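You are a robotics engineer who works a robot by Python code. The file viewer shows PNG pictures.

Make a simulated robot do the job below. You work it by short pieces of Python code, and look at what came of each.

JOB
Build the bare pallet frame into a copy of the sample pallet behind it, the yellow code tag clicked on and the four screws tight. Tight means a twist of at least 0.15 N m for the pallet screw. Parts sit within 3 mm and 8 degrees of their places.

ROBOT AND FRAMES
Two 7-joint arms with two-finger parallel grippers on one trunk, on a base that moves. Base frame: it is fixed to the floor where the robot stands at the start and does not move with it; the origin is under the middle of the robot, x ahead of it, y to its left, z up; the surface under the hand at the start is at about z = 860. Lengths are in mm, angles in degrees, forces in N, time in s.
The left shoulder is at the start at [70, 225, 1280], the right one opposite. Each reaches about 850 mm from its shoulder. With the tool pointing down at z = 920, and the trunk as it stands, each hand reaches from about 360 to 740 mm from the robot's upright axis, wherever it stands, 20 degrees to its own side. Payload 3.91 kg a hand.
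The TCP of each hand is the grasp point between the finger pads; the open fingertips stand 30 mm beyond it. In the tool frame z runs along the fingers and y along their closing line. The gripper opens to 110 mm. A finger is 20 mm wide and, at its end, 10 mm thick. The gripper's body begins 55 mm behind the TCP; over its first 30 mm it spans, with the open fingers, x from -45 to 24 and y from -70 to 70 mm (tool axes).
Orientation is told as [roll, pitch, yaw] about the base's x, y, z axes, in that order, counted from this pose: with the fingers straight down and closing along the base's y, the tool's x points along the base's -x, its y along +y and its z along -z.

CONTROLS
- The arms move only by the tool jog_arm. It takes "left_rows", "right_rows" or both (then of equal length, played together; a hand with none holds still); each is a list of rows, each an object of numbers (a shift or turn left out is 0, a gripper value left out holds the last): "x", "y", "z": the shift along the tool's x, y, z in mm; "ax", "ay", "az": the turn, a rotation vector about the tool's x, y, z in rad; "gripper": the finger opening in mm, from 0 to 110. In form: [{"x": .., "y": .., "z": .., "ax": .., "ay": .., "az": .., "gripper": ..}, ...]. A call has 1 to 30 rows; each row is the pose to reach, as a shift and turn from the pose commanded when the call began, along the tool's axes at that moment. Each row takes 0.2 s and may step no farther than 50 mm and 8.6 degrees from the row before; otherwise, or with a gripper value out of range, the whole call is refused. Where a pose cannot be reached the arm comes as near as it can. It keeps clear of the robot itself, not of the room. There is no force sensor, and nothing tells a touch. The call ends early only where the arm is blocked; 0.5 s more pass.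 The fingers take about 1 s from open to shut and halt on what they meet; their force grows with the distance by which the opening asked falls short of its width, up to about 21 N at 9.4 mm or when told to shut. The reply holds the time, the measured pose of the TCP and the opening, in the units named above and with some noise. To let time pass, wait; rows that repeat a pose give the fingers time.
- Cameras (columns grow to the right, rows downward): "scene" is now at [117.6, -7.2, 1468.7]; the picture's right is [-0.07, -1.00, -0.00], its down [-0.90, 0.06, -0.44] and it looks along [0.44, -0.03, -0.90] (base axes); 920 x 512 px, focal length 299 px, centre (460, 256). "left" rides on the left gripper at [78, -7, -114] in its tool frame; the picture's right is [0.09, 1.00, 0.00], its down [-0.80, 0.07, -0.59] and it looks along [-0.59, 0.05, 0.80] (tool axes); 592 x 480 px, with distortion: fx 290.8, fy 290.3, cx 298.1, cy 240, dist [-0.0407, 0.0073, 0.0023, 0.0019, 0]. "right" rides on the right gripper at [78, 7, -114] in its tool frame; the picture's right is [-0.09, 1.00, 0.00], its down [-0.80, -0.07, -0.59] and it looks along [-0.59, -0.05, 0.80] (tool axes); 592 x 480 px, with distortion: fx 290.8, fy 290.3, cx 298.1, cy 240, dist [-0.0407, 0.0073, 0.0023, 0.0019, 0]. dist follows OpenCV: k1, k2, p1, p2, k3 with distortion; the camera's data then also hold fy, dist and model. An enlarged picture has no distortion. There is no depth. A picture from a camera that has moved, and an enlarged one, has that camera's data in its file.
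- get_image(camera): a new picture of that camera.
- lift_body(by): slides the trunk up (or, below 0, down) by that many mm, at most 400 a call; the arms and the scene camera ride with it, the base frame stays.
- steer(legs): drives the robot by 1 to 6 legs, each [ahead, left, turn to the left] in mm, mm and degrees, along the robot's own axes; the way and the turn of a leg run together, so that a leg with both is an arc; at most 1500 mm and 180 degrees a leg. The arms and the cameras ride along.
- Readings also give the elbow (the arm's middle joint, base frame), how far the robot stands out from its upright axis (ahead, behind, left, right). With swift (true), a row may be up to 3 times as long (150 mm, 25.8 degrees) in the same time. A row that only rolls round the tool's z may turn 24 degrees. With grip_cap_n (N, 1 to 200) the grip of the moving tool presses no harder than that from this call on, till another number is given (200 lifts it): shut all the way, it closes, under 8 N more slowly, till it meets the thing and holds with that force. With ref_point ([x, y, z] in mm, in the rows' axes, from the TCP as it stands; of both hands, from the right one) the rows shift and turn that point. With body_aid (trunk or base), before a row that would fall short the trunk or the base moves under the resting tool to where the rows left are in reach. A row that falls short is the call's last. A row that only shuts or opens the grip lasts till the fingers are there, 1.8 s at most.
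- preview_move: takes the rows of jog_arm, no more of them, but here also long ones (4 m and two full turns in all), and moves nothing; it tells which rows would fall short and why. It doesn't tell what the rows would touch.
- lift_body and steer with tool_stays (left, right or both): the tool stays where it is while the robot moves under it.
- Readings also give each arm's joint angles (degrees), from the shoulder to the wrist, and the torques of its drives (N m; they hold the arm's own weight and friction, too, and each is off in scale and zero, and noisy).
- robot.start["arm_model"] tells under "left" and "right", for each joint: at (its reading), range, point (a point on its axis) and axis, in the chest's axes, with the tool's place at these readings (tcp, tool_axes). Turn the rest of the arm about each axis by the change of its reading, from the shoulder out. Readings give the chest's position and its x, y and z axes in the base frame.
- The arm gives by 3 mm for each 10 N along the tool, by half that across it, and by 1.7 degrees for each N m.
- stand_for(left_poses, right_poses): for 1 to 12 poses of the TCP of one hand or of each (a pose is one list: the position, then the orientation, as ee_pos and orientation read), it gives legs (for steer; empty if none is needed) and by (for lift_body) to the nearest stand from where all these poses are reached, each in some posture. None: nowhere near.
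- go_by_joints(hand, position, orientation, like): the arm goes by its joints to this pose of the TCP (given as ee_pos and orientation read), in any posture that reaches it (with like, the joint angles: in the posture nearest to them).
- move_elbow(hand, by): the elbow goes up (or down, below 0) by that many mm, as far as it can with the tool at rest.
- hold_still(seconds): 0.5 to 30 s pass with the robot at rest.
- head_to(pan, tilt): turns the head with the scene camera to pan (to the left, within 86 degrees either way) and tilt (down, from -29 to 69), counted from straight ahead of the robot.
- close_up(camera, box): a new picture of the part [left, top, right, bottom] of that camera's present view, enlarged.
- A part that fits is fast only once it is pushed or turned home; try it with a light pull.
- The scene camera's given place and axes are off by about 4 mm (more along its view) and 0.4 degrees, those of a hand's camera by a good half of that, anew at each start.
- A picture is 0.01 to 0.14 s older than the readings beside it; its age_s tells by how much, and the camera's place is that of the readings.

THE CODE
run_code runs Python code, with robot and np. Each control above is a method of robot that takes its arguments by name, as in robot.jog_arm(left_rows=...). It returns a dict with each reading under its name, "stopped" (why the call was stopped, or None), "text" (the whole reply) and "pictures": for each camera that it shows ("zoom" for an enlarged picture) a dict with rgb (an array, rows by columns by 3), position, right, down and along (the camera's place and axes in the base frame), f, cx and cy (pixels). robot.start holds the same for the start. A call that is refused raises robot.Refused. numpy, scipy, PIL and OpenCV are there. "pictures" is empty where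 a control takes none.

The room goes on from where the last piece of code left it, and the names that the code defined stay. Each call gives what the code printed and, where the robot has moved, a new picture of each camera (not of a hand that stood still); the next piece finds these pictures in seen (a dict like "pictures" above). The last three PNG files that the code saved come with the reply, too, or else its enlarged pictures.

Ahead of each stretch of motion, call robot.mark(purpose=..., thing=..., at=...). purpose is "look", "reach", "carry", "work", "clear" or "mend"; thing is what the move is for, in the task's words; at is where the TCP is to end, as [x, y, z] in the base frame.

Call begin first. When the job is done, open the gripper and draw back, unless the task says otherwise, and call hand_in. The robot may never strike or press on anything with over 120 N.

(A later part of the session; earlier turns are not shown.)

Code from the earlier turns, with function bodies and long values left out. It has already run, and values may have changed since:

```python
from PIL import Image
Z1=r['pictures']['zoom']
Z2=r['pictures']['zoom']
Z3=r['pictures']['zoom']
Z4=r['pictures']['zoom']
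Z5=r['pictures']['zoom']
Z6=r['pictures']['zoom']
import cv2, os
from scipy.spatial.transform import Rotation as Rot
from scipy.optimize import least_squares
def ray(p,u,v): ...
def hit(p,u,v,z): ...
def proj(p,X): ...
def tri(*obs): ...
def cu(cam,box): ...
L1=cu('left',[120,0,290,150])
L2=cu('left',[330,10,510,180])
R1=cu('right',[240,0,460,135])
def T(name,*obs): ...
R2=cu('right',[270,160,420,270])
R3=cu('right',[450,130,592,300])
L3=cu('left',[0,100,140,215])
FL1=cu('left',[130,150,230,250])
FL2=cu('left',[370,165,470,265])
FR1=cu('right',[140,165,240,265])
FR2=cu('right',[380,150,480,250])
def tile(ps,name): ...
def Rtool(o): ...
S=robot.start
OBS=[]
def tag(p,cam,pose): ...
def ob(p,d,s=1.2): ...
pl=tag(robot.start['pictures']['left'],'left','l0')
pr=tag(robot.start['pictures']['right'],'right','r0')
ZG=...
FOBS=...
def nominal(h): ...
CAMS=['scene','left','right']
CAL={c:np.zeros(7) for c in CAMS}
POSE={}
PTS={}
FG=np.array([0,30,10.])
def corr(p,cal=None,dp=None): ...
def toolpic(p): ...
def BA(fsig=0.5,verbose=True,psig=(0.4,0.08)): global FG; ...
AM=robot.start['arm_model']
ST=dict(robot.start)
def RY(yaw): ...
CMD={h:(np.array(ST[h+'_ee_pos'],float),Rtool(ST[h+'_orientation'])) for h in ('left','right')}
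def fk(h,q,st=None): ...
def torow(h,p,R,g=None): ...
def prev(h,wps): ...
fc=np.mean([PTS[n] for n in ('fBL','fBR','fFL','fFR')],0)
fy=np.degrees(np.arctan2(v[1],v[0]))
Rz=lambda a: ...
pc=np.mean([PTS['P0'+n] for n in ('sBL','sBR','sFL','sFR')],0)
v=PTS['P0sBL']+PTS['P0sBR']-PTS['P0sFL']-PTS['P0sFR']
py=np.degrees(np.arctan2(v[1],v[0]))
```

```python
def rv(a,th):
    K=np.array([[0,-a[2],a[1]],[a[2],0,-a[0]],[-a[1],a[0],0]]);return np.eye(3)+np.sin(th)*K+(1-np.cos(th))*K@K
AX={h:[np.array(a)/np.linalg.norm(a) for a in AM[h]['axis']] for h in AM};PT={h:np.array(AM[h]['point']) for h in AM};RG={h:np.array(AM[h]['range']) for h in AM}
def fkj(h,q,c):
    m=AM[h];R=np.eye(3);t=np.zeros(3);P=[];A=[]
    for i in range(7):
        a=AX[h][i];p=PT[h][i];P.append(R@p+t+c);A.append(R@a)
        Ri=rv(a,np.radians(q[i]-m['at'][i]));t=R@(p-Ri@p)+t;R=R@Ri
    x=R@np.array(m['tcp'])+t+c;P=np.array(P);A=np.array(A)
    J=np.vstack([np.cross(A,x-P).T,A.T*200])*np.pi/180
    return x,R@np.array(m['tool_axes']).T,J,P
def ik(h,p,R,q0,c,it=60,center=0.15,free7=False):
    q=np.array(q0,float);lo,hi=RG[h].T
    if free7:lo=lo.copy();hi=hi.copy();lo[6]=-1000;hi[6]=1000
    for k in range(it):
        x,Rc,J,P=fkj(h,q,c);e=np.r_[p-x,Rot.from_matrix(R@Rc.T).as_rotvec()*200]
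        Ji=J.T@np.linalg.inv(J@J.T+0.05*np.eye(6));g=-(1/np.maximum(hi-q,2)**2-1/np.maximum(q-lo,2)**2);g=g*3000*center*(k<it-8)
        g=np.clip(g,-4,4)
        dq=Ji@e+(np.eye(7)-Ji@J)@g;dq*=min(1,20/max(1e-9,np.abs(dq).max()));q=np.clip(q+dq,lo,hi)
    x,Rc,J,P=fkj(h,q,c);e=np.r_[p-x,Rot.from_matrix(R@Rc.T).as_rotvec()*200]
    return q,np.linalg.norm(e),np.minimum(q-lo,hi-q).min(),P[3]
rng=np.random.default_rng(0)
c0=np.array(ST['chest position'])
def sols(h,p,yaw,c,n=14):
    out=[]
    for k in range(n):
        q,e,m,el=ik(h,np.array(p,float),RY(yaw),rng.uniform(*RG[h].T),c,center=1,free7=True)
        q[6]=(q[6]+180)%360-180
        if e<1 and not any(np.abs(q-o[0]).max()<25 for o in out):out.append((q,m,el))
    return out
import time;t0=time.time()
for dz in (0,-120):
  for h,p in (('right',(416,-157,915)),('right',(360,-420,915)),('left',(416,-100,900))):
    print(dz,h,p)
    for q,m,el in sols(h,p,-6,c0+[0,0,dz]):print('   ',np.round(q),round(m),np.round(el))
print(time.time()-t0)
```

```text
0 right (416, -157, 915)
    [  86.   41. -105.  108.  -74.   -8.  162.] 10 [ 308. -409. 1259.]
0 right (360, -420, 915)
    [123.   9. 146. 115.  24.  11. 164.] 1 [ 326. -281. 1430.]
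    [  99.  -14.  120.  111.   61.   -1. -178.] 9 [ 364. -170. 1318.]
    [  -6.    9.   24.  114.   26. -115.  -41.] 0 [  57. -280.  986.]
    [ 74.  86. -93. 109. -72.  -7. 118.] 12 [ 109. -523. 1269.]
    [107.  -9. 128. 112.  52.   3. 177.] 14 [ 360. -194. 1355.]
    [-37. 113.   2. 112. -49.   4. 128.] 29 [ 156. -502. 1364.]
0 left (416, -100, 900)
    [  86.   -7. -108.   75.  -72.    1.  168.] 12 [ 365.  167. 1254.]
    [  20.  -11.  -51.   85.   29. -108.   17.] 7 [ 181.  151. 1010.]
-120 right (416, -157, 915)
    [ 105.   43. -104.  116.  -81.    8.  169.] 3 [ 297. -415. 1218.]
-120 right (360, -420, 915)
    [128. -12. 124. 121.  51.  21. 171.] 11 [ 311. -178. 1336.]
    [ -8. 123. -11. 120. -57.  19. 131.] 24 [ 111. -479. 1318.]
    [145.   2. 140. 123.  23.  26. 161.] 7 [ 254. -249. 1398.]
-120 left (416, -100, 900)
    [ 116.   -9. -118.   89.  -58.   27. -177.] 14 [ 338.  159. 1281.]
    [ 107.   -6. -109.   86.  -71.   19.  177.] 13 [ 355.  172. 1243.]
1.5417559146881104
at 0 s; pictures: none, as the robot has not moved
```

```python
TR={'right':dict(C=(600,-323,892),BR=(497,-240,898),D=(452,-576,892),FR=(320,-221,898),FRh=(320,-221,950),b3=(314,-487,915),b3h=(314,-487,970),g2=(330,-339,910),g2h=(330,-339,970),sFL=(360,-102,925),sFLh=(360,-102,980),sFR=(350,-198,925),sFRh=(350,-198,980),sBL=(483,-115,925),org=(535,-449,895),tag=(583,-125,892),pT=(326,-179,898),pTh=(326,-179,950)),
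 'left':dict(A=(610,29,892),B=(521,-15,892),BL=(513,-92,898),FL=(336,-73,898),FLh=(336,-73,950),tag=(583,-125,892),pT=(326,-179,898),pTh=(326,-179,950),pl=(440,137,912),plF=(416,-157,920),plFh=(416,-157,960))}
Q0={'right':[86,41,-105,108,-74,-8,162],'left':[116,-9,-118,89,-58,27,-177]}
for dx in (0,-60):
 for dz in (-100,-50,0,50,100):
  for h in TR:
    s=''
    for n,p in TR[h].items():
        q,e,m,el=ik(h,np.array(p,float),RY(-6),Q0[h],c0+[dx,0,dz],center=1,free7=True)
        s+=f' {n}:{m:.0f}' if e<1 else f' {n}:X{e:.0f}'
    print(dx,dz,h[0],s)
```

```text
0 -100 r  C:3 BR:3 D:X7 FR:X1 FRh:X4 b3:4 b3h:7 g2:X31 g2h:X85 sFL:10 sFLh:8 sFR:0 sFRh:X2 sBL:7 org:0 tag:7 pT:3 pTh:0
0 -100 l  A:10 B:13 BL:9 FL:18 FLh:20 tag:X63 pT:X9 pTh:0 pl:9 plF:2 plFh:3
0 -50 r  C:8 BR:8 D:6 FR:4 FRh:X1 b3:11 b3h:4 g2:3 g2h:X40 sFL:11 sFLh:10 sFR:3 sFRh:0 sBL:10 org:7 tag:10 pT:6 pTh:3
0 -50 l  A:11 B:14 BL:9 FL:18 FLh:18 tag:X70 pT:X13 pTh:X9 pl:12 plF:2 plFh:2
0 0 r  C:13 BR:13 D:14 FR:10 FRh:4 b3:19 b3h:10 g2:11 g2h:1 sFL:12 sFLh:11 sFR:8 sFRh:3 sBL:13 org:13 tag:13 pT:10 pTh:6
0 0 l  A:9 B:15 BL:8 FL:17 FLh:18 tag:X91 pT:X7 pTh:X13 pl:15 plF:2 plFh:2
0 50 r  C:19 BR:18 D:21 FR:17 FRh:10 b3:26 b3h:18 g2:19 g2h:9 sFL:15 sFLh:12 sFR:13 sFRh:7 sBL:16 org:19 tag:17 pT:16 pTh:10
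0 50 l  A:X1 B:17 BL:5 FL:15 FLh:18 tag:X151 pT:0 pTh:X7 pl:18 plF:2 plFh:2
0 100 r  C:26 BR:23 D:28 FR:24 FRh:16 b3:33 b3h:25 g2:27 g2h:18 sFL:18 sFLh:14 sFR:19 sFRh:13 sBL:19 org:26 tag:21 pT:22 pTh:15
0 100 l  A:X74 B:18 BL:X16 FL:15 FLh:15 tag:X173 pT:1 pTh:0 pl:22 plF:1 plFh:2
-60 -100 r  C:X2 BR:4 D:0 FR:0 FRh:X2 b3:X34 b3h:X106 g2:X15 g2h:X33 sFL:8 sFLh:6 sFR:0 sFRh:X1 sBL:6 org:2 tag:7 pT:3 pTh:0
-60 -100 l  A:X95 B:14 BL:X8 FL:20 FLh:20 tag:X148 pT:X10 pTh:X2 pl:10 plF:X13 plFh:X10
-60 -50 r  C:X2 BR:9 D:7 FR:5 FRh:0 b3:3 b3h:X40 g2:2 g2h:X19 sFL:11 sFLh:8 sFR:5 sFRh:0 sBL:9 org:8 tag:13 pT:7 pTh:3
-60 -50 l  A:X117 B:13 BL:X22 FL:19 FLh:20 tag:X158 pT:X9 pTh:X10 pl:13 plF:X16 plFh:X14
-60 0 r  C:X9 BR:14 D:15 FR:11 FRh:5 b3:12 b3h:2 g2:10 g2h:0 sFL:13 sFLh:11 sFR:10 sFRh:4 sBL:12 org:15 tag:5 pT:12 pTh:7
-60 0 l  A:X156 B:11 BL:X40 FL:17 FLh:19 tag:X169 pT:X7 pTh:X9 pl:15 plF:X22 plFh:X16
-60 50 r  C:X55 BR:18 D:25 FR:17 FRh:11 b3:20 b3h:11 g2:17 g2h:8 sFL:16 sFLh:13 sFR:15 sFRh:9 sBL:15 org:12 tag:X8 pT:17 pTh:12
-60 50 l  A:X196 B:7 BL:X55 FL:16 FLh:17 tag:X179 pT:X10 pTh:X7 pl:18 plF:X47 plFh:X25
-60 100 r  C:X128 BR:22 D:9 FR:23 FRh:17 b3:28 b3h:19 g2:25 g2h:16 sFL:19 sFLh:16 sFR:20 sFRh:14 sBL:18 org:X2 tag:X95 pT:22 pTh:17
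-60 100 l  A:X189 B:X29 BL:X135 FL:16 FLh:16 tag:X192 pT:X25 pTh:X10 pl:21 plF:X93 plFh:X55
at 0 s; pictures: none, as the robot has not moved
```

```python
from scipy.spatial.transform import Slerp
NP={'left':0,'right':0,'scene':0};LOG=[]
def meas(h):return np.array(ST[h+'_ee_pos'],float),Rtool(ST[h+'_orientation'])
def upd(r):
    for k,v in r.items():
        if k not in('pictures',):ST[k]=v
    for k in NP:NP[k]+=1
    LOG.append({k:v for k,v in r.items() if k!='pictures'})
def status(h):
    p,R=meas(h);pc,Rc=CMD[h]
    print(h,'t',ST['time_s'],'pos',p,'ori',ST[h+'_orientation'],'w',ST[h+'_width'],'| meas-cmd',p-pc,np.degrees(Rot.from_matrix(R@Rc.T).as_rotvec()),'| q',ST[h+'_joint angles'],'tq',ST[h+'_joint torques'],'chest z',ST['chest position'][2],'stopped',ST['stopped'])
def yawof(R):
    return np.degrees(np.arctan2(-R[1,0],-R[0,0]))
def path(h,wps,v=38,w=7,rad=25,vend=None,start=None):
    """wps: (x,y,z,yaw or R). smooth rows through the way points, with rounded corners"""
    p0,R0=CMD[h] if start is None else start
    P=[p0]+[np.array(a[:3],float) for a in wps];Rs=[R0]+[RY(a[3]) if np.isscalar(a[3]) else a[3] for a in wps]
    n=len(P);sl=Slerp(np.arange(n),Rot.from_matrix(np.array(Rs)));L=[np.linalg.norm(P[i+1]-P[i]) for i in range(n-1)]
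    lin=lambda u:P[min(int(u),n-2)]+(u-min(int(u),n-2))*(P[min(int(u),n-2)+1]-P[min(int(u),n-2)])
    us=np.linspace(0,n-1,200*(n-1)+1);X=np.array([lin(u) for u in us])
    for i in range(1,n-1):
        a=min(rad/max(L[i-1],1e-6),0.5);b=min(rad/max(L[i],1e-6),0.5);A=lin(i-a);B=lin(i+b)
        m=(us>i-a)&(us<i+b);t=((us[m]-(i-a))/(a+b))[:,None];X[m]=(1-t)**2*A+2*t*(1-t)*P[i]+t*t*B
    RR=sl(us);dl=np.linalg.norm(np.diff(X,axis=0),axis=1);da=np.degrees((RR[1:]*RR[:-1].inv()).magnitude())
    s=np.r_[0,np.cumsum(np.maximum(dl/v,da/w))+1e-9*np.arange(len(dl))];S=s[-1]
    ta=min(2.0,S);Tt=S+ta;N=max(1,int(np.ceil(Tt)));tt=np.arange(1,N+1)/N*Tt
    ss=np.where(tt<ta,tt**2/(2*ta),np.where(tt>Tt-ta,S-(Tt-tt)**2/(2*ta),tt-ta/2)) if S>1e-6 else np.array([S])
    uu=np.clip(np.interp(ss,s,us),0,n-1)
    return [(np.array([np.interp(u,us,X[:,k]) for k in range(3)]),sl(u).as_matrix()) for u in uu]
def play(h,poses,g=None,quiet=False,**kw):
    """g: None, a number (from the first row on) or {row index: opening}"""
    gs={} if g is None else ({0:g} if np.isscalar(g) else g)
    for i0 in range(0,len(poses),30):
        part=poses[i0:i0+30];rows=[torow(h,p,R,gs.get(i0+i)) for i,(p,R) in enumerate(part)]
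        r=robot.jog_arm(**{h+'_rows':rows},**kw);upd(r);CMD[h]=(part[-1][0].copy(),part[-1][1].copy())
        if r['stopped']:print('STOPPED',r['text']);break
    if not quiet:status(h)
    return r
def pv(h,poses):
    k=max(1,int(np.ceil(len(poses)/30)));ps=poses[::-1][::k][::-1]
    return robot.preview_move(**{h+'_rows':[torow(h,p,R) for p,R in ps]})['text']
def rect(p,c,z=None,half=25,s=10,yaw=None):
    """top view of the plane z around c; picture up = +x, left = +y"""
    q=corr(p);z=c[2] if z is None else z;n=int(2*half*s);a=(np.arange(n)-(n-1)/2)/s
    G=np.stack([c[0]-a[:,None]+0*a[None,:],c[1]-a[None,:]+0*a[:,None],np.full((n,n),z)],-1)
    uv=proj(q,G.reshape(-1,3)).reshape(n,n,2).astype(np.float32)
    return cv2.remap(p['rgb'],uv[...,0],uv[...,1],cv2.INTER_CUBIC)
BASE={}
def full(cam):
    p=robot.get_image(camera=cam)['pictures'][cam];BASE[cam]=p;return tag(p,cam,cam[0]+str(NP[cam]))
def look(cam,X,half=22):
    """enlarged picture around the 3D point X, +-half mm"""
    if cam not in BASE or BASE[cam]['pose']!=cam[0]+str(NP[cam]):full(cam)
    b=BASE[cam];q=corr(b);uv=proj(q,X);d=(np.array(X)-q['position'])@q['along'];r=max(half*b['f']/d,40);H,W=b['rgb'].shape[:2]
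    rx=r*W/H;x0=np.clip(uv[0]-rx,0,W-2*rx);y0=np.clip(uv[1]-r,0,H-2*r)
    return tag(cu(cam,[max(x0,0),max(y0,0),min(W,x0+2*rx),min(H,y0+2*r)]),cam,b['pose'])
A=PTS['bumpA']
ps=path('left',[(A[0]-10,A[1]-5,1000,64),(A[0],A[1],940,64)])
print(len(ps),pv('left',ps+[(np.array([A[0],A[1],892]),RY(64)),(np.array([A[0],A[1],945]),RY(64)),(np.array([513,-92,950]),RY(64)),(np.array([513,-92,900]),RY(64))]))
```

```text
14 every row is in reach
at 0 s; pictures: scene
```

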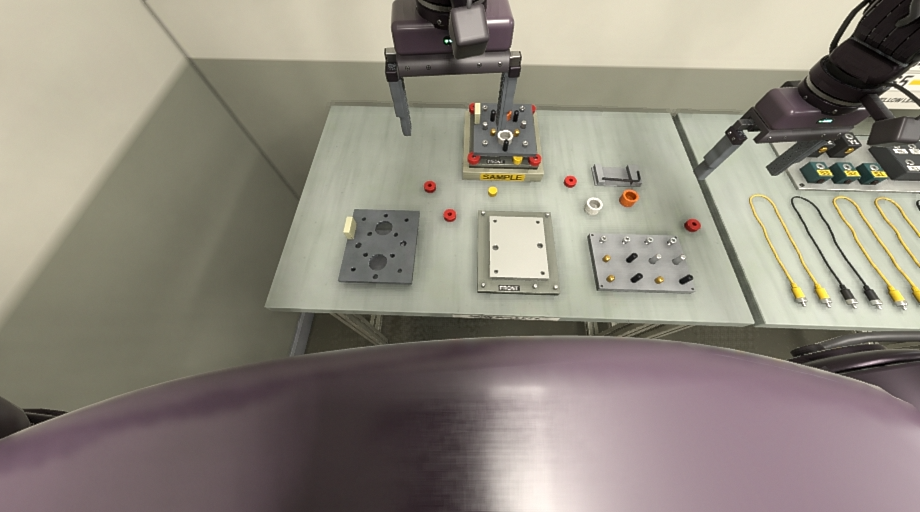

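```python
robot.mark(purpose='reach',thing='red bumper',at=[float(A[0]),float(A[1]),893])
play('left',ps,g=46)
pa=look('left',A,25);print(pa['f'],proj(corr(pa),A))
Zs=tag(cu('scene',[450,90,560,190]),'scene','s%d'%NP['scene'])
```

```text
left t 3.3 pos [609.9  30.  939.4] ori [0.1, -0.2, 64.0] w 46.1 | meas-cmd [ 0.21  0.83 -0.6 ] [0.22 0.   0.  ] | q [99.1, -6.5, -136.1, 50.4, -55.6, 35.4, -141.6] tq [20.81, -0.12, 2.82, -5.25, 0.17, -0.08, -0.05] chest z 1279.6 stopped None
1723.6 [296.64 242.94]
at 3 s; pictures: scene, left, 035_zoom.png, 036_zoom.png
```

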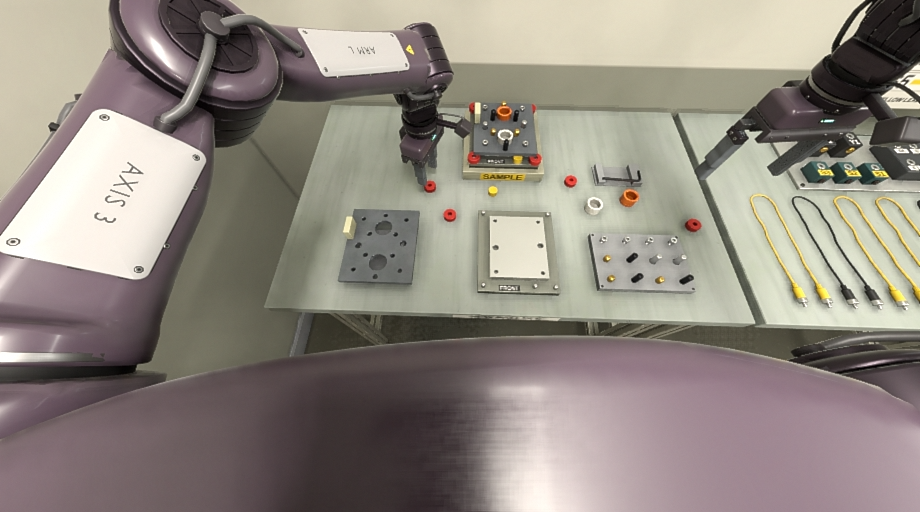

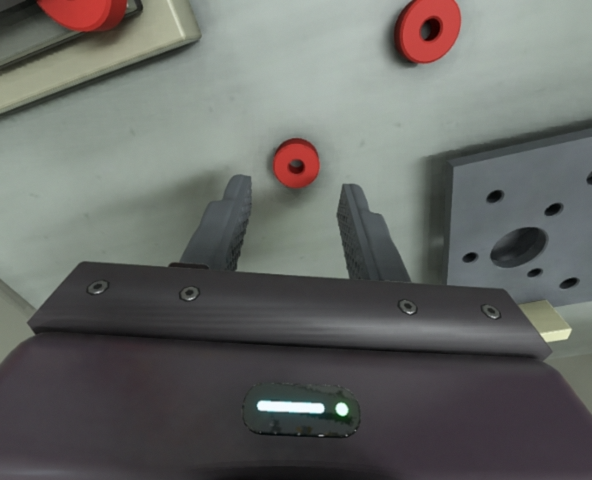

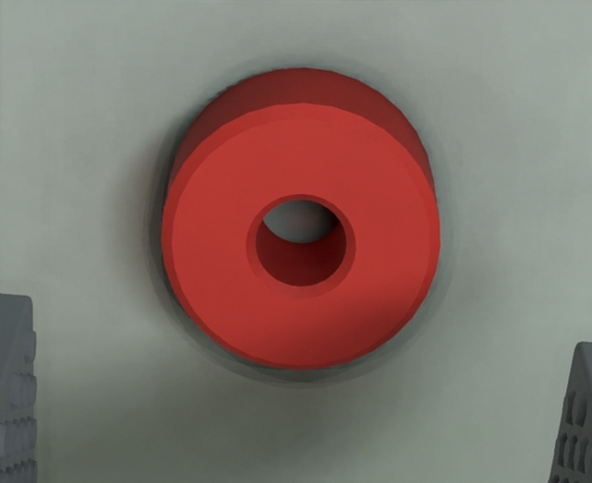

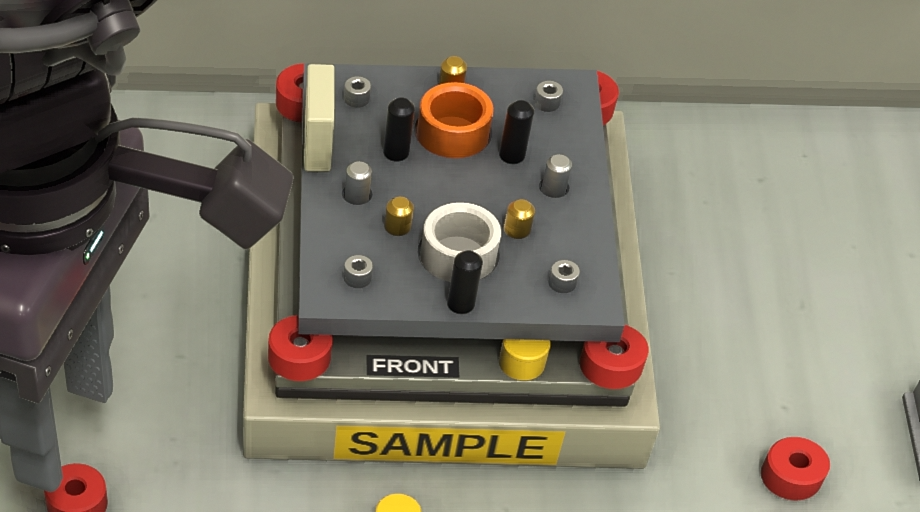

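```python
from scipy.ndimage import gaussian_filter1d, map_coordinates
DBG=[]
def circ(p,c,r,tol=1.5,arcs=None,pol=0,fixr=False,show=True,half=None,it=3,sig=0.12):
    """fit a level circle of about radius r at height c[2]; arcs: list of (a0,a1) degrees, 0 = away from the camera"""
    q=corr(p);c=np.array(c,float);img=p['rgb'].astype(np.float32)
    d=c[:2]-q['position'][:2];a0=np.arctan2(d[1],d[0])
    an=np.arange(-180,180,3.)
    if arcs is not None:an=an[np.any([(an>=a)&(an<=b) for a,b in arcs],0)]
    an=np.radians(an)+a0;U=np.stack([np.cos(an),np.sin(an),0*an],1)
    for k in range(it):
        t=tol if k==0 else min(tol,0.6 if k==1 else 0.4);rr=np.arange(r-t-0.5,r+t+0.5,0.04)
        G=c+U[:,None,:]*rr[None,:,None];uv=proj(q,G.reshape(-1,3))
        I=np.stack([map_coordinates(img[...,j],[uv[:,1],uv[:,0]],order=1,mode='nearest') for j in range(3)],-1).reshape(len(an),len(rr),3)
        D=gaussian_filter1d(np.log(I+20),sig/0.04,axis=1,order=1)
        g=np.linalg.norm(D,axis=2) if pol==0 else np.maximum(pol*D.mean(2),0)
        g[:,np.abs(rr-r)>t]=0;j=g.argmax(1);w=g.max(1);E=c+U*rr[j][:,None];w=np.minimum(w/(np.median(w)+1e-9),1)
        f=lambda x:np.r_[(np.linalg.norm(E[:,:2]-x[:2],axis=1)-x[2])*w,(x[2]-r)*(30 if fixr else 0.01)]
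        s=least_squares(f,np.r_[c[:2],r],loss='cauchy',f_scale=0.12);c[:2]=s.x[:2];r=s.x[2]
    e=np.abs(np.linalg.norm(E[:,:2]-c[:2],axis=1)-r);inl=float((e<0.15).mean())
    if show:
        half=half or r+5;sc=150/half;im=rect(p,c,half=half,s=sc+1e-6)[:300,:300].copy()
        for X in E:cv2.circle(im,(int(round(149.5-(X[1]-c[1])*sc)),int(round(149.5-(X[0]-c[0])*sc))),1,(0,255,0),-1)
        cv2.drawMarker(im,(150,150),(0,255,255),cv2.MARKER_CROSS,12,1);DBG.append(im)
    return c,r,inl
def dump(name='dbg.png',per=4):
    if not DBG:return
    ims=[cv2.resize(i,(300,300)) for i in DBG];DBG.clear()
    per=min(per,len(ims));ims+=[np.zeros((300,300,3),np.uint8)]*(-len(ims)%per)
    Image.fromarray(np.vstack([np.hstack(ims[i:i+per]) for i in range(0,len(ims),per)])).save(name)
def addob(p,n,c,s=1.0):
    u,v=proj(corr(p),c);OBS.append((p,n,float(u),float(v),s))
def intool(h,X,p=None):
    t,R=meas(h);dp=POSE.get(h[0]+str(NP[h]),np.zeros(6));return R.T@(np.array(X)-t)
for n in ('bumpA','bumpB'):
    p=look('left',PTS[n],20);c,r,i=circ(p,PTS[n],13);print(n,c,r,i,c-PTS[n]);c2,r2,i2=circ(p,c,5.1,tol=0.4);print(c2,r2,i2);addob(p,n,c2,1.5)
for n,r0 in (('P0sBR',5),('P0bc',5.5),('P0pBR',5.5),('P0pBL',5.5),('P0sBL',5)):
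    p=look('left',PTS[n],14);c,r,i=circ(p,PTS[n],r0,tol=1.5);print(n,c,r,i,c-PTS[n])
dump()
```

```text
bumpA [609.41  30.12 872.7 ] 14.217514925639751 0.5916666666666667 [-0.28  0.96  0.  ]
[609.32  29.34 872.7 ] 4.8754243768899865 0.9916666666666667
bumpB [519.56 -15.26 872.7 ] 14.239796542697347 0.6333333333333333 [-1.57 -0.18  0.  ]
[519.51 -15.35 872.7 ] 5.58186869346826 0.5833333333333334
P0sBR [499.    82.74 891.9 ] 4.446939624597627 0.9916666666666667 [-0.31 -0.21  0.  ]
P0bc [514.97 129.31 891.9 ] 4.821457547368669 1.0 [-0.32 -0.26  0.  ]
P0pBR [462.66 106.22 891.9 ] 4.8272020015642525 0.95 [-0.59 -0.23  0.  ]
P0pBL [468.6  163.23 891.9 ] 4.781338831096104 0.7583333333333333 [-0.44 -0.16  0.  ]
P0sBL [509.82 178.31 891.9 ] 4.91075583728849 0.5166666666666667 [ 0.11 -0.43  0.  ]
at 3 s; pictures: dbg.png
```

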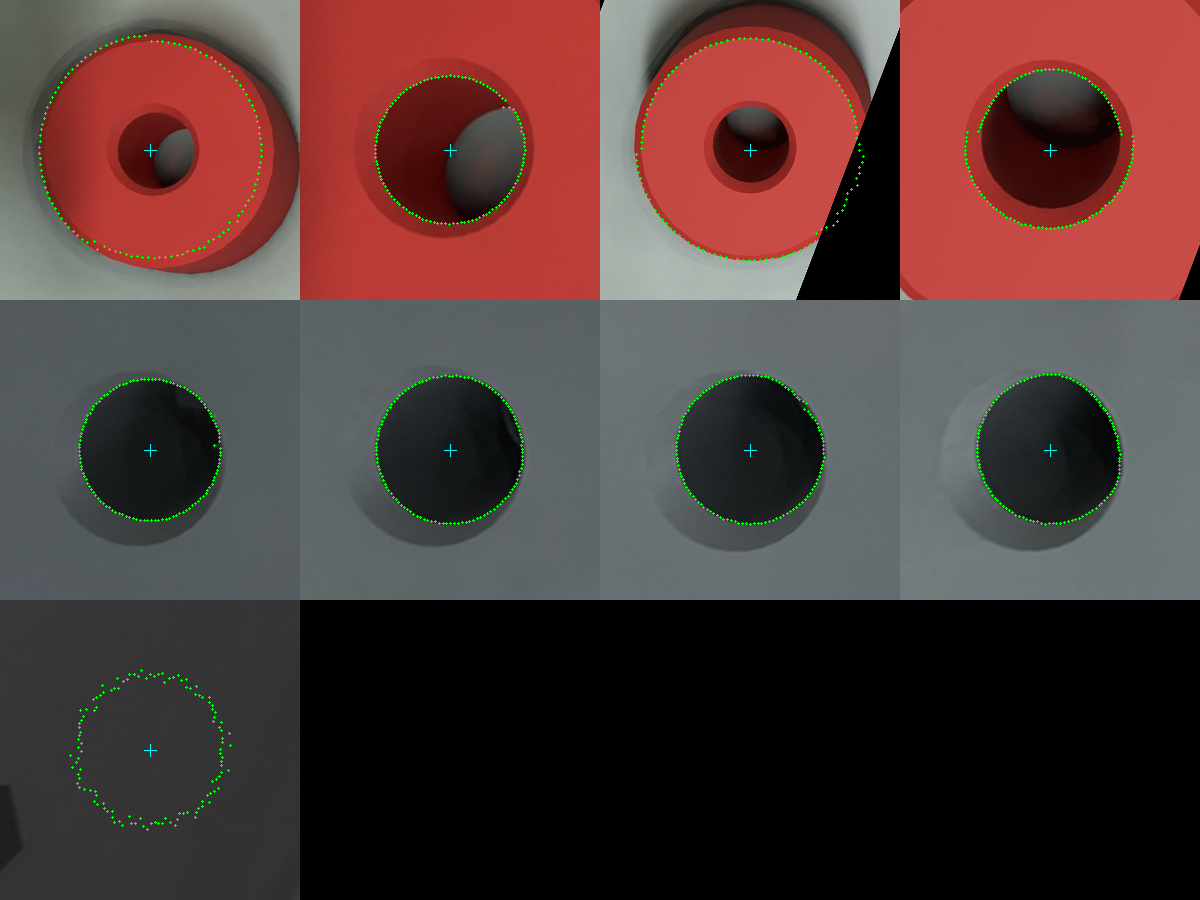

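```python
OBS.pop()
p=look('left',PTS['bumpB'],20);c,r,i=circ(p,[519.9,-15.3,872.7],4.85,tol=0.5);print(c,r,i);addob(p,'bumpB',c,1.5)
for n,r0 in (('P0sBR',4.45),('P0bc',4.8),('P0pBR',4.8),('P0pBL',4.8)):
    p=look('left',PTS[n],14);c,r,i=circ(p,PTS[n],r0,tol=1.0);addob(p,n,c,1.5)
DBG.clear();BA()
for n in ('bumpA','bumpB','postBL','postFL','fBL','P0bc'):print(n,PTS[n])
A=PTS['bumpA'].copy()
off=meas('left')[0]-CMD['left'][0]
play('left',path('left',[(A[0]-off[0],A[1]-off[1],893.5,64)],v=16))
play('left',[CMD['left']],g=0)
p=look('left',A,22)
```

```text
[520.28 -15.41 872.7 ] 4.883989816028887 1.0
cost 36.293906066344945 431 FG [ 0.84 30.14  9.72]
scene [ 3.25 -1.51  6.84 -0.03  0.24  0.36  0.3 ]
left [ 1.38  1.16  6.26 -0.08  0.04 -0.04  0.08]
right [-1.2   2.1   0.97 -0.19  0.03 -0.16 -0.39]
  big s0 white [2.16 3.36]
bumpA [609.27  29.08 873.42]
bumpB [520.58 -15.44 873.42]
postBL [513.03 -92.17 885.43]
postFL [336.21 -73.4  885.43]
fBL [ 483.2  -115.74  890.97]
P0bc [515.14 129.16 892.1 ]
left t 5.5 pos [608.1  29.3 893.1] ori [0.1, -0.1, 64.0] w 46.1 | meas-cmd [-0.96  1.05 -0.4 ] [0.13 0.05 0.  ] | q [91.5, -7.6, -134.9, 44.2, -55.9, 31.4, -144.9] tq [21.32, -0.8, 2.5, -5.21, 0.11, 0.03, -0.03] chest z 1281.4 stopped None
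left t 6.8 pos [607.8  29.1 893.5] ori [0.2, 0.0, 64.1] w 28.4 | meas-cmd [-1.26  0.85  0.  ] [0.09 0.18 0.1 ] | q [91.5, -7.7, -134.9, 44.0, -56.0, 31.7, -145.0] tq [20.32, -0.77, 3.03, -3.83, 0.41, 0.0, -0.01] chest z 1281.4 stopped None
at 7 s; pictures: scene, left, 048_zoom.png, 049_zoom.png, 053_zoom.png
```

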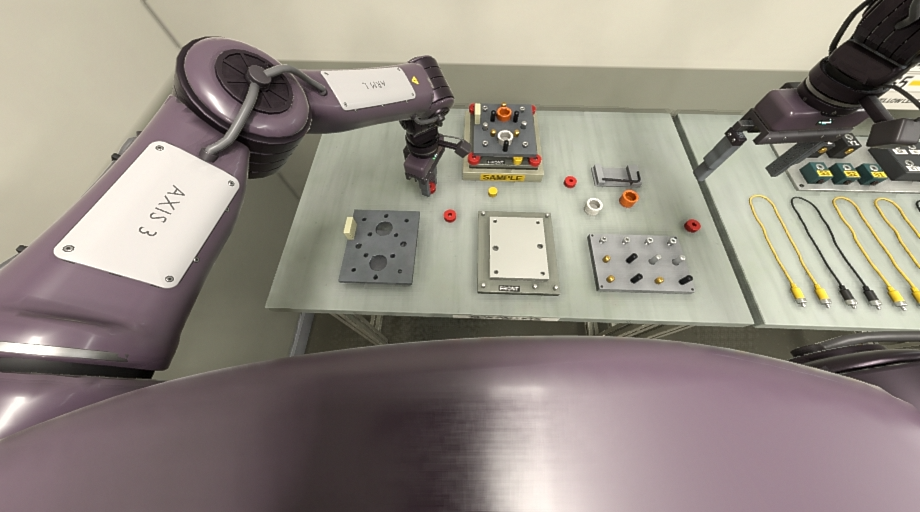

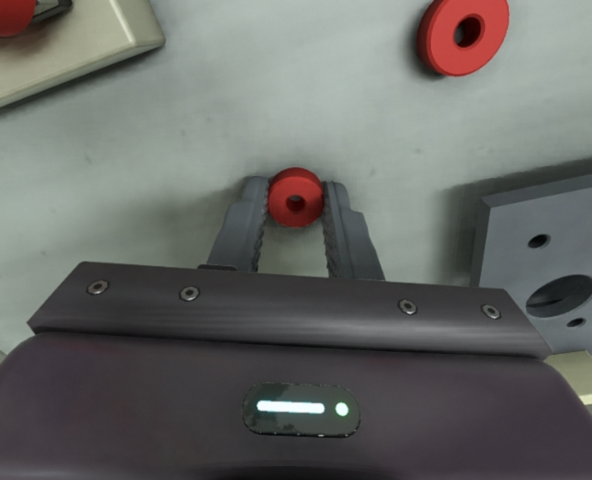

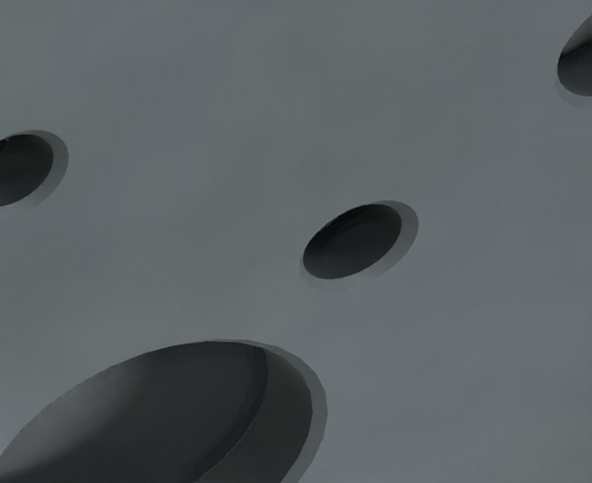

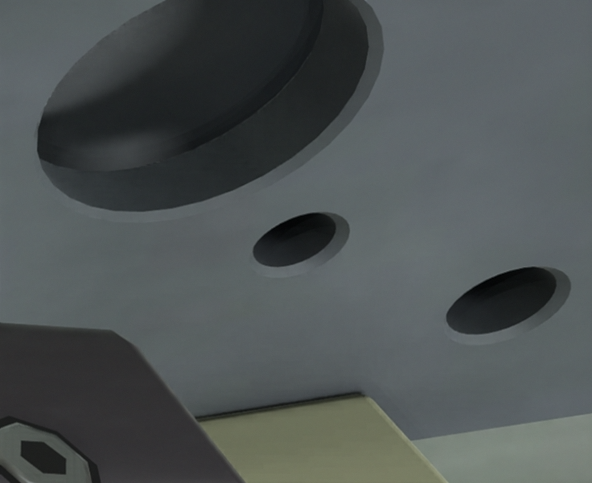

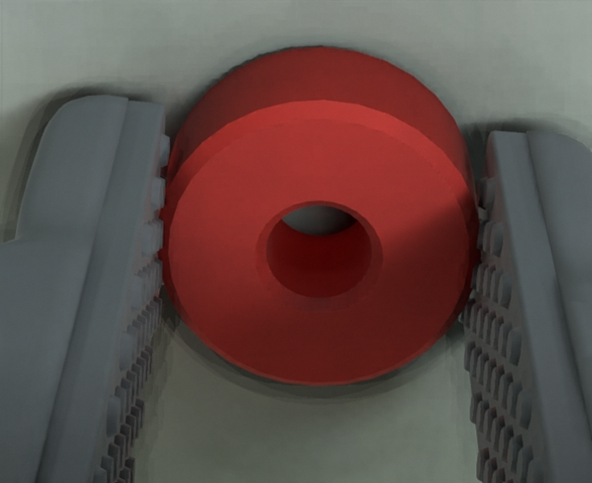

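```python
def tool2w(h,x):
    t,R=meas(h);return t+R@np.array(x)
c,r,i=circ(p,A,4.85,tol=0.8);held=intool('left',c);print(c,r,i,'in tool',held)
pb=look('left',PTS['bumpB'],20);c,r,i=circ(pb,PTS['bumpB'],4.85,tol=0.8);print(c,r,i);addob(pb,'bumpB',c,1.5)
for n,r0 in (('P0sBR',4.45),):
    p=look('left',PTS[n],14);c,r,i=circ(p,PTS[n],r0,tol=1.0);print(c-PTS[n],r,i);addob(p,n,c,1.5)
P=PTS['postBL'];tgt=P[:2]-(RY(64)@held)[:2]
robot.mark(purpose='carry',thing='red bumper',at=[float(tgt[0]),float(tgt[1]),906])
p0=CMD['left'][0]
play('left',path('left',[(p0[0],p0[1],950,64),(tgt[0],tgt[1],968,64)],v=32))
p=look('left',P,25);print(proj(corr(p),P))
c,r,i=circ(p,tool2w('left',held),4.85,tol=0.8);print('held',intool('left',c),r,i)
Image.fromarray(rect(p,P,half=15,s=20)).save('r.png')
dump()
```

```text
[608.07  30.21 873.42] 4.979408290196296 0.5416666666666666 in tool [-1.12  0.17 20.08]
[520.93 -15.34 873.42] 4.877321760048455 1.0
[0.34 0.41 0.  ] 4.419755298708717 0.9166666666666666
left t 9.2 pos [511.  -91.6 969.4] ori [0.2, 0.1, 64.1] w 28.4 | meas-cmd [-1.7   1.65  1.4 ] [-0.    0.22  0.1 ] | q [102.2, -12.2, -120.5, 63.9, -64.4, 24.7, -127.4] tq [18.27, 1.29, 4.44, -3.74, 0.04, -0.12, 0.0] chest z 1281.0 stopped None
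[296.68 243.42]
held [-0.65  0.85 20.09] 5.103255489913753 0.35
at 9 s; pictures: scene, left, r.png, dbg.png
```

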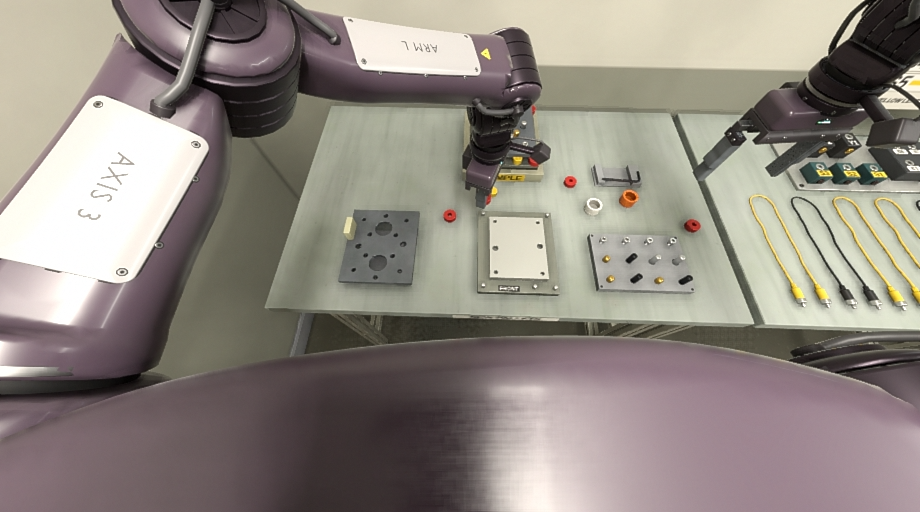

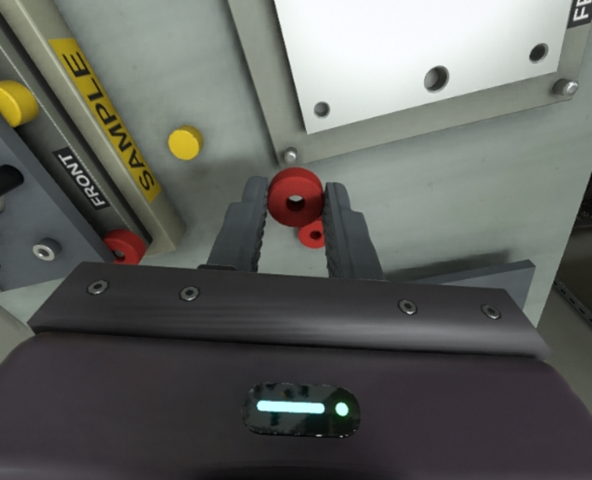

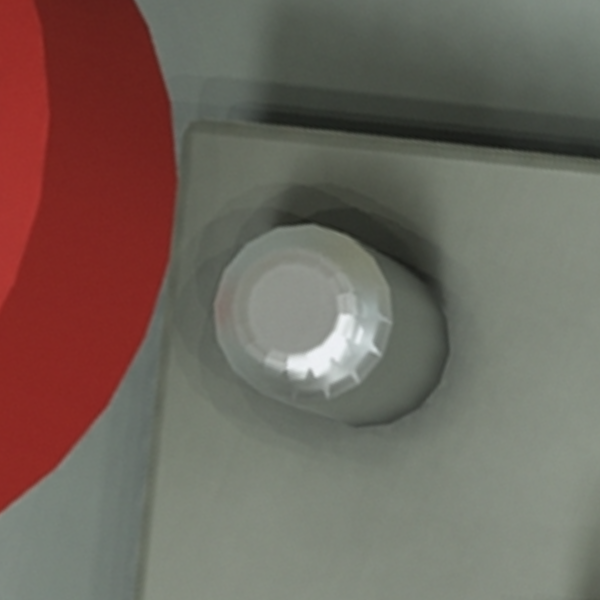

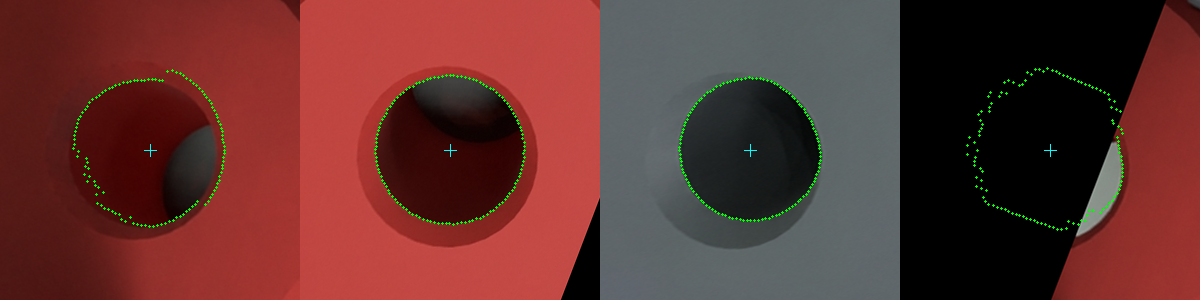

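```python
ph=look('left',tool2w('left',held),20)
c,r,i=circ(ph,tool2w('left',held+[0.3,0,0]),4.85,tol=0.5);print('held',intool('left',c),r,i)
c2,r,i=circ(ph,tool2w('left',held+[0.3,0,0]),15,tol=0.8,arcs=[(-60,60),(120,180),(-180,-120)]);print('held outer',intool('left',c2),r,i)
c,r,i=circ(p,P+[-0.3,0.25,0],2.4,tol=0.4,half=8);print('post',c,r,i)
for n,r0 in (('fBL',4.2),('fML',6.2),('fFL',4.2)):
    q=look('left',PTS[n],14);c,r,i=circ(q,PTS[n],r0,tol=1.2);print(n,c-PTS[n],r,i)
q=look('left',PTS['tag'],18);c,r,i=circ(q,PTS['tag'],10,tol=2);print('tag',c-PTS['tag'],r,i)
q=look('left',PTS['postFL'],14);c,r,i=circ(q,PTS['postFL'],2.4,tol=0.5,half=8);print('postFL',c-PTS['postFL'],r,i)
dump()
```

```text
held [-0.65  1.07 20.09] 4.9060245706716525 0.43333333333333335
held outer [ 0.06  2.06 20.09] 14.75156076900195 0.975609756097561
post [512.58 -91.82 885.43] 2.279618815684996 0.9166666666666666
fBL [ 0.02 -0.1   0.  ] 4.434430169972541 0.5416666666666666
fML [ 0.26 -0.18  0.  ] 6.5106955538593 0.6333333333333333
fFL [0.02 0.09 0.  ] 4.043371568572614 1.0
tag [0.62 0.38 0.  ] 10.930297031800723 0.9666666666666667
postFL [-1.18  0.02  0.  ] 2.549054887936544 0.575
at 9 s; pictures: dbg.png
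```

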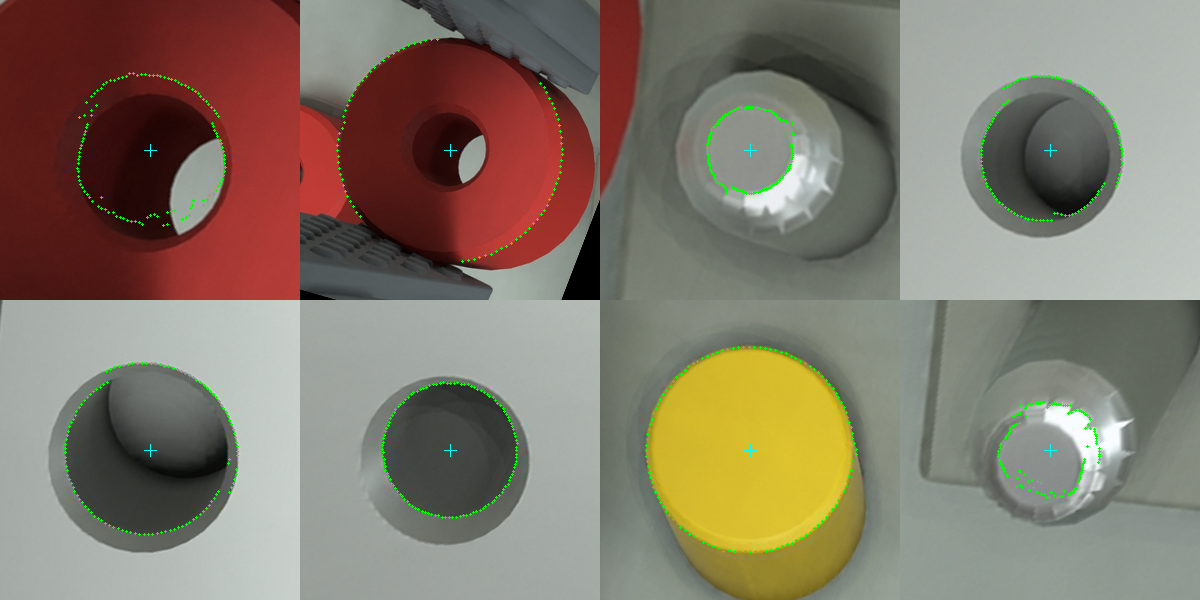

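```python
def pose_from_cam(p):
    t,M=nominal(p['cam']);W=np.stack([p['right'],p['down'],p['along']],1);U,_,V=np.linalg.svd(W);W=U@V
    R=W@M.T;return np.array(p['position'])-R@t,R
def eul(R):return Rot.from_matrix(R@np.diag([-1.,1,-1])).as_euler('xyz',degrees=True)
for nm,q in (('start',pl),('hoverA',pa),('gripA',pb),('now',ph),('seen',tag(dict(seen['left']),'left','x')),('again',full('left'))):
    t,R=pose_from_cam(q);print(nm,t,eul(R),q.get('age_s'))
print('start R',pose_from_cam(pr)[0],eul(pose_from_cam(pr)[1]))
for l in LOG:print(l['left_ee_pos'],l['left_orientation'],l['right_ee_pos'],l['right_orientation'],l['chest position'],l['robot x, y, heading'],fk('left',l['left_joint angles'],l)[0])
print(CMD['left'][0])
```

```text
start [ 443.92  -26.83 1213.63] [ 0.1  -0.01 -0.02] 0.02
hoverA [609.78  30.03 940.28] [ 0.13 -0.34 64.08] 0.034
gripA [607.69  30.49 895.53] [ 0.11 -0.23 64.02] 0.046
now [509.33 -89.82 969.68] [ 0.03 -0.05 63.97] 0.036
seen [509.33 -89.82 969.68] [ 0.03 -0.05 63.97] 0.036
again [509.33 -89.82 969.68] [ 0.03 -0.05 63.97] 0.036
start R [ 417.51 -470.22 1120.3 ] [ 0.06 -0.01 -0.03]
[609.9, 30.0, 939.4] [0.1, -0.2, 64.0] [416.3, -470.7, 1119.4] [0.1, 0.1, 0.1] [4.6, -2.3, 1279.6] [2.0, 6.2, 0.1] [606.33  31.57 942.39]
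[608.1, 29.3, 893.1] [0.1, -0.1, 64.0] [416.7, -470.6, 1119.4] [0.1, 0.1, 0.1] [5.0, -2.3, 1281.4] [2.0, 6.2, 0.1] [604.34  32.36 896.15]
[607.8, 29.1, 893.5] [0.2, 0.0, 64.1] [416.7, -470.7, 1119.3] [0.1, 0.1, 0.1] [4.6, -2.3, 1281.4] [2.0, 6.2, 0.1] [603.91  31.89 896.95]
[511.0, -91.6, 969.4] [0.2, 0.1, 64.1] [416.9, -470.7, 1119.3] [0.1, 0.1, 0.1] [5.6, -3.9, 1281.0] [2.0, 6.2, 0.1] [507.42 -89.16 971.64]
[512.7  -93.25 968.  ]
at 9 s; pictures: none, as the robot has not moved
```

```python
r=robot.hold_still(seconds=0.5);upd(r);print(r['text']);status('left')
t,R=pose_from_cam(full('left'));print(t,eul(R))
t,R=pose_from_cam(full('right'));print(t,eul(R))
```

```text
time_s: 9.7
left_ee_pos: [510.9, -91.7, 969.4]
left_orientation: [0.1, 0.1, 63.8]
left_width: 28.4
left_joint angles: [102.2, -12.2, -120.5, 64.0, -64.4, 24.7, -127.4]
left_joint torques: [18.81, 1.89, 4.14, -3.83, 0.07, -0.1, -0.01]
left_elbow: [353.7, 144.8, 1336.1]
right_ee_pos: [416.7, -470.9, 1119.3]
right_orientation: [0.1, 0.1, 0.1]
right_width: 110.0
right_joint angles: [-11.4, 123.1, 3.9, 101.7, -73.3, 29.6, 110.8]
right_joint torques: [10.11, 11.76, 6.21, -4.01, -0.06, 0.08, -0.01]
right_elbow: [121.8, -473.9, 1438.0]
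trunk travel left (down, up): [-775.0, 165.0]
robot x, y, heading: [2.0, 6.2, 0.1]
stands out: [571.0, 265.0, 287.0, 553.0]
chest position: [5.5, -4.0, 1281.0]
chest axes: [[1.0, 0.0, -0.004], [0.0, 1.0, 0.0025], [0.004, -0.0025, 1.0]]
head pan, tilt: [-3.7, 63.7]
left t 9.7 pos [510.9 -91.7 969.4] ori [0.1, 0.1, 63.8] w 28.4 | meas-cmd [-1.8   1.55  1.4 ] [-0.05  0.13 -0.2 ] | q [102.2, -12.2, -120.5, 64.0, -64.4, 24.7, -127.4] tq [18.81, 1.89, 4.14, -3.83, 0.07, -0.1, -0.01] chest z 1281.0 stopped None
[509.21 -89.93 969.69] [ 0.02 -0.06 63.94]
[ 417.59 -470.3  1120.01] [ 0.12  0.05 -0.02]
at 10 s; pictures: scene
```

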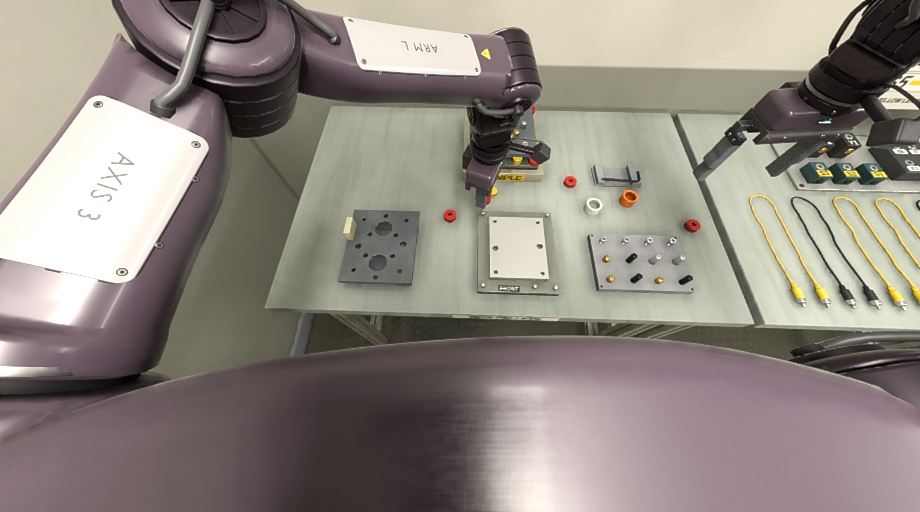

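```python
def meas(h):
    if h not in BASE or BASE[h]['pose']!=h[0]+str(NP[h]):full(h)
    return pose_from_cam(BASE[h])
def status(h):
    p,R=meas(h);pc,Rc=CMD[h]
    print(h,'t',ST['time_s'],'true',p,eul(R),'w',ST[h+'_width'],'| true-cmd',p-pc,np.degrees(Rot.from_matrix(R@Rc.T).as_rotvec()),'| read-cmd',np.array(ST[h+'_ee_pos'])-pc,'\n    q',ST[h+'_joint angles'],'tq',ST[h+'_joint torques'],'chest z',ST['chest position'][2],'stopped',ST['stopped'])
ph=look('left',tool2w('left',[0,0,22]),20)
c,r,i=circ(ph,tool2w('left',[0,0,22.1]),4.85,tol=0.4);held=intool('left',c);print('held',held,r,i)
c2,r,i=circ(ph,tool2w('left',[0,0,22.1]),14.8,tol=0.8,arcs=[(-60,60),(120,180),(-180,-120)]);print('held outer',intool('left',c2),r,i)
for zz in (31,32,33):
    c2,r,i=circ(ph,tool2w('left',[held[0],held[1],zz]),4.85,tol=1,arcs=[(-45,45)],fixr=True,show=zz==32);print(zz,intool('left',c2),r,i)
p=look('left',P,14);c,r,i=circ(p,[512.58,-91.82,885.43],2.3,tol=0.4,half=8);print('post',c,r,i);addob(p,'postBL',c,1.5);Pm=c
q=look('left',PTS['fFL'],14);c,r,i=circ(q,PTS['fFL'],4.05,tol=0.4);addob(q,'fFL',c,1.5)
q=look('left',PTS['fBL'],14);c,r,i=circ(q,PTS['fBL']+[-0.3,0.1,0],4.05,tol=0.3);print(c-PTS['fBL'],r,i);addob(q,'fBL',c,1.5)
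q=look('left',PTS['tag'],18);c,r,i=circ(q,PTS['tag'],10.9,tol=1);addob(q,'tag',c,2)
dump();BA()
for n in ('bumpB','postBL','postFL','fBL','tag','baseBL'):print(n,PTS[n])
print(POSE)
```

```text
held [-0.1  -0.09 22.1 ] 4.8966017181011505 1.0
held outer [ 0.02 -0.09 22.1 ] 14.956371043967204 0.975609756097561
31 [ 0.52 -1.7  31.  ] 4.849997018073094 0.6129032258064516
32 [ 1.   -0.12 32.  ] 4.849970267701166 1.0
33 [ 0.45 -0.08 33.  ] 4.850057830675419 1.0
post [512.62 -91.77 885.43] 2.283154624980375 0.9416666666666667
[-0.38  0.24  0.  ] 4.032916086851458 0.9583333333333334
cost 38.56801932813484 455 FG [ 0.87 30.14  9.72]
scene [ 3.29 -1.6   6.53 -0.02  0.23  0.37  0.32]
left [ 1.31  1.15  6.23 -0.09  0.06 -0.02  0.05]
right [-1.3   2.09  0.9  -0.19  0.06 -0.15 -0.4 ]
  big s0 white [2.1  3.39]
bumpB [520.7  -15.41 873.58]
postBL [512.68 -92.01 885.83]
postFL [336.16 -73.26 885.82]
fBL [ 482.91 -115.64  891.25]
tag [ 582.47 -124.74  873.24]
baseBL [525.24 -82.77 874.  ]
{'l0': array([-0.05,  0.02,  0.07, -0.  , -0.01,  0.01]), 'r0': array([-0.01,  0.01, -0.03,  0.01, -0.01,  0.01]), 's0': array([ 0.03, -0.05, -0.01, -0.  ,  0.  , -0.02]), 'l1': array([ 0.15,  0.06,  0.08,  0.02, -0.01, -0.02]), 'l3': array([-0.24,  0.  , -0.09, -0.01,  0.01,  0.02]), 'l5': array([ 0.11, -0.04, -0.03, -0.  ,  0.01, -0.02])}
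at 10 s; pictures: dbg.png
```

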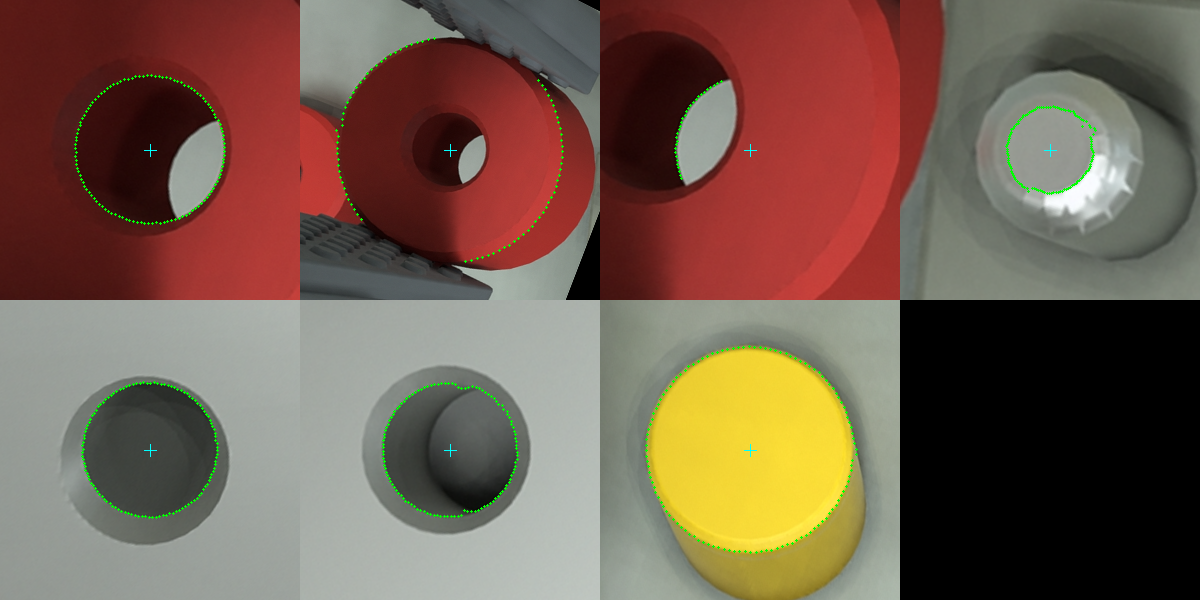

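```python
def offs(h):
    p,R=meas(h);pc,Rc=CMD[h];return p-pc,R@Rc.T
def comp(h,wps,rot=True):
    """true way points -> commanded ones, with the present offset taken out"""
    d,dR=offs(h);out=[]
    for a in wps:
        R=RY(a[3]) if np.isscalar(a[3]) else a[3]
        out.append((*(np.array(a[:3],float)-d),dR.T@R if rot else R))
    return out
def go(h,wps,g=None,quiet=False,rot=True,cap=None,**kw):
    return play(h,path(h,comp(h,wps,rot),**kw),g=g,quiet=quiet,**({} if cap is None else dict(grip_cap_n=cap)))
def tcp_for(X,heldxy,yaw):return np.array(X[:2])-(RY(yaw)@np.array([heldxy[0],heldxy[1],0]))[:2]
t=tcp_for(Pm,held,64)
go('left',[(*t,945,64),(*t,925,64)],v=18,rad=15)
p,R=meas('left');print('err',(p+R@[held[0],held[1],35])-Pm)
go('left',[(*t,918,64),(*t,905.5,64)],v=6,rad=3)
ph=look('left',tool2w('left',[0,0,22]),24)
c,r,i=circ(ph,tool2w('left',[0,0,22.1]),14.95,tol=0.8,arcs=[(-60,60),(120,180),(-180,-120)],show=False);print('held',intool('left',c),c,r,i)
```

```text
left t 11.0 true [514.62 -92.39 925.99] [ 0.06 -0.06 63.95] w 28.4 | true-cmd [-1.37  2.76  2.68] [ 0.15  0.01 -0.11] | read-cmd [-1.89  1.14  0.89] 
    q [96.5, -15.0, -124.3, 58.3, -61.1, 23.5, -128.6] tq [19.0, 1.15, 4.02, -3.34, 0.13, -0.14, 0.06] chest z 1281.0 stopped None
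err [ 2.11 -0.52  5.56]
left t 12.4 true [512.73 -92.64 910.44] [-0.14 -0.19 64.15] w 28.4 | true-cmd [-1.14  1.94  7.62] [ 0.26 -0.19  0.03] | read-cmd [-1.96  1.08  7.68] 
    q [93.1, -14.6, -122.1, 56.2, -63.1, 19.9, -131.0] tq [11.28, -1.61, 2.29, -0.68, 0.22, 0.11, -0.05] chest z 1280.2 stopped None
held [-0.04 -0.13 22.1 ] [512.94 -92.62 888.34] 15.003081526421425 1.0
at 12 s; pictures: scene, left, 081_zoom.png
```

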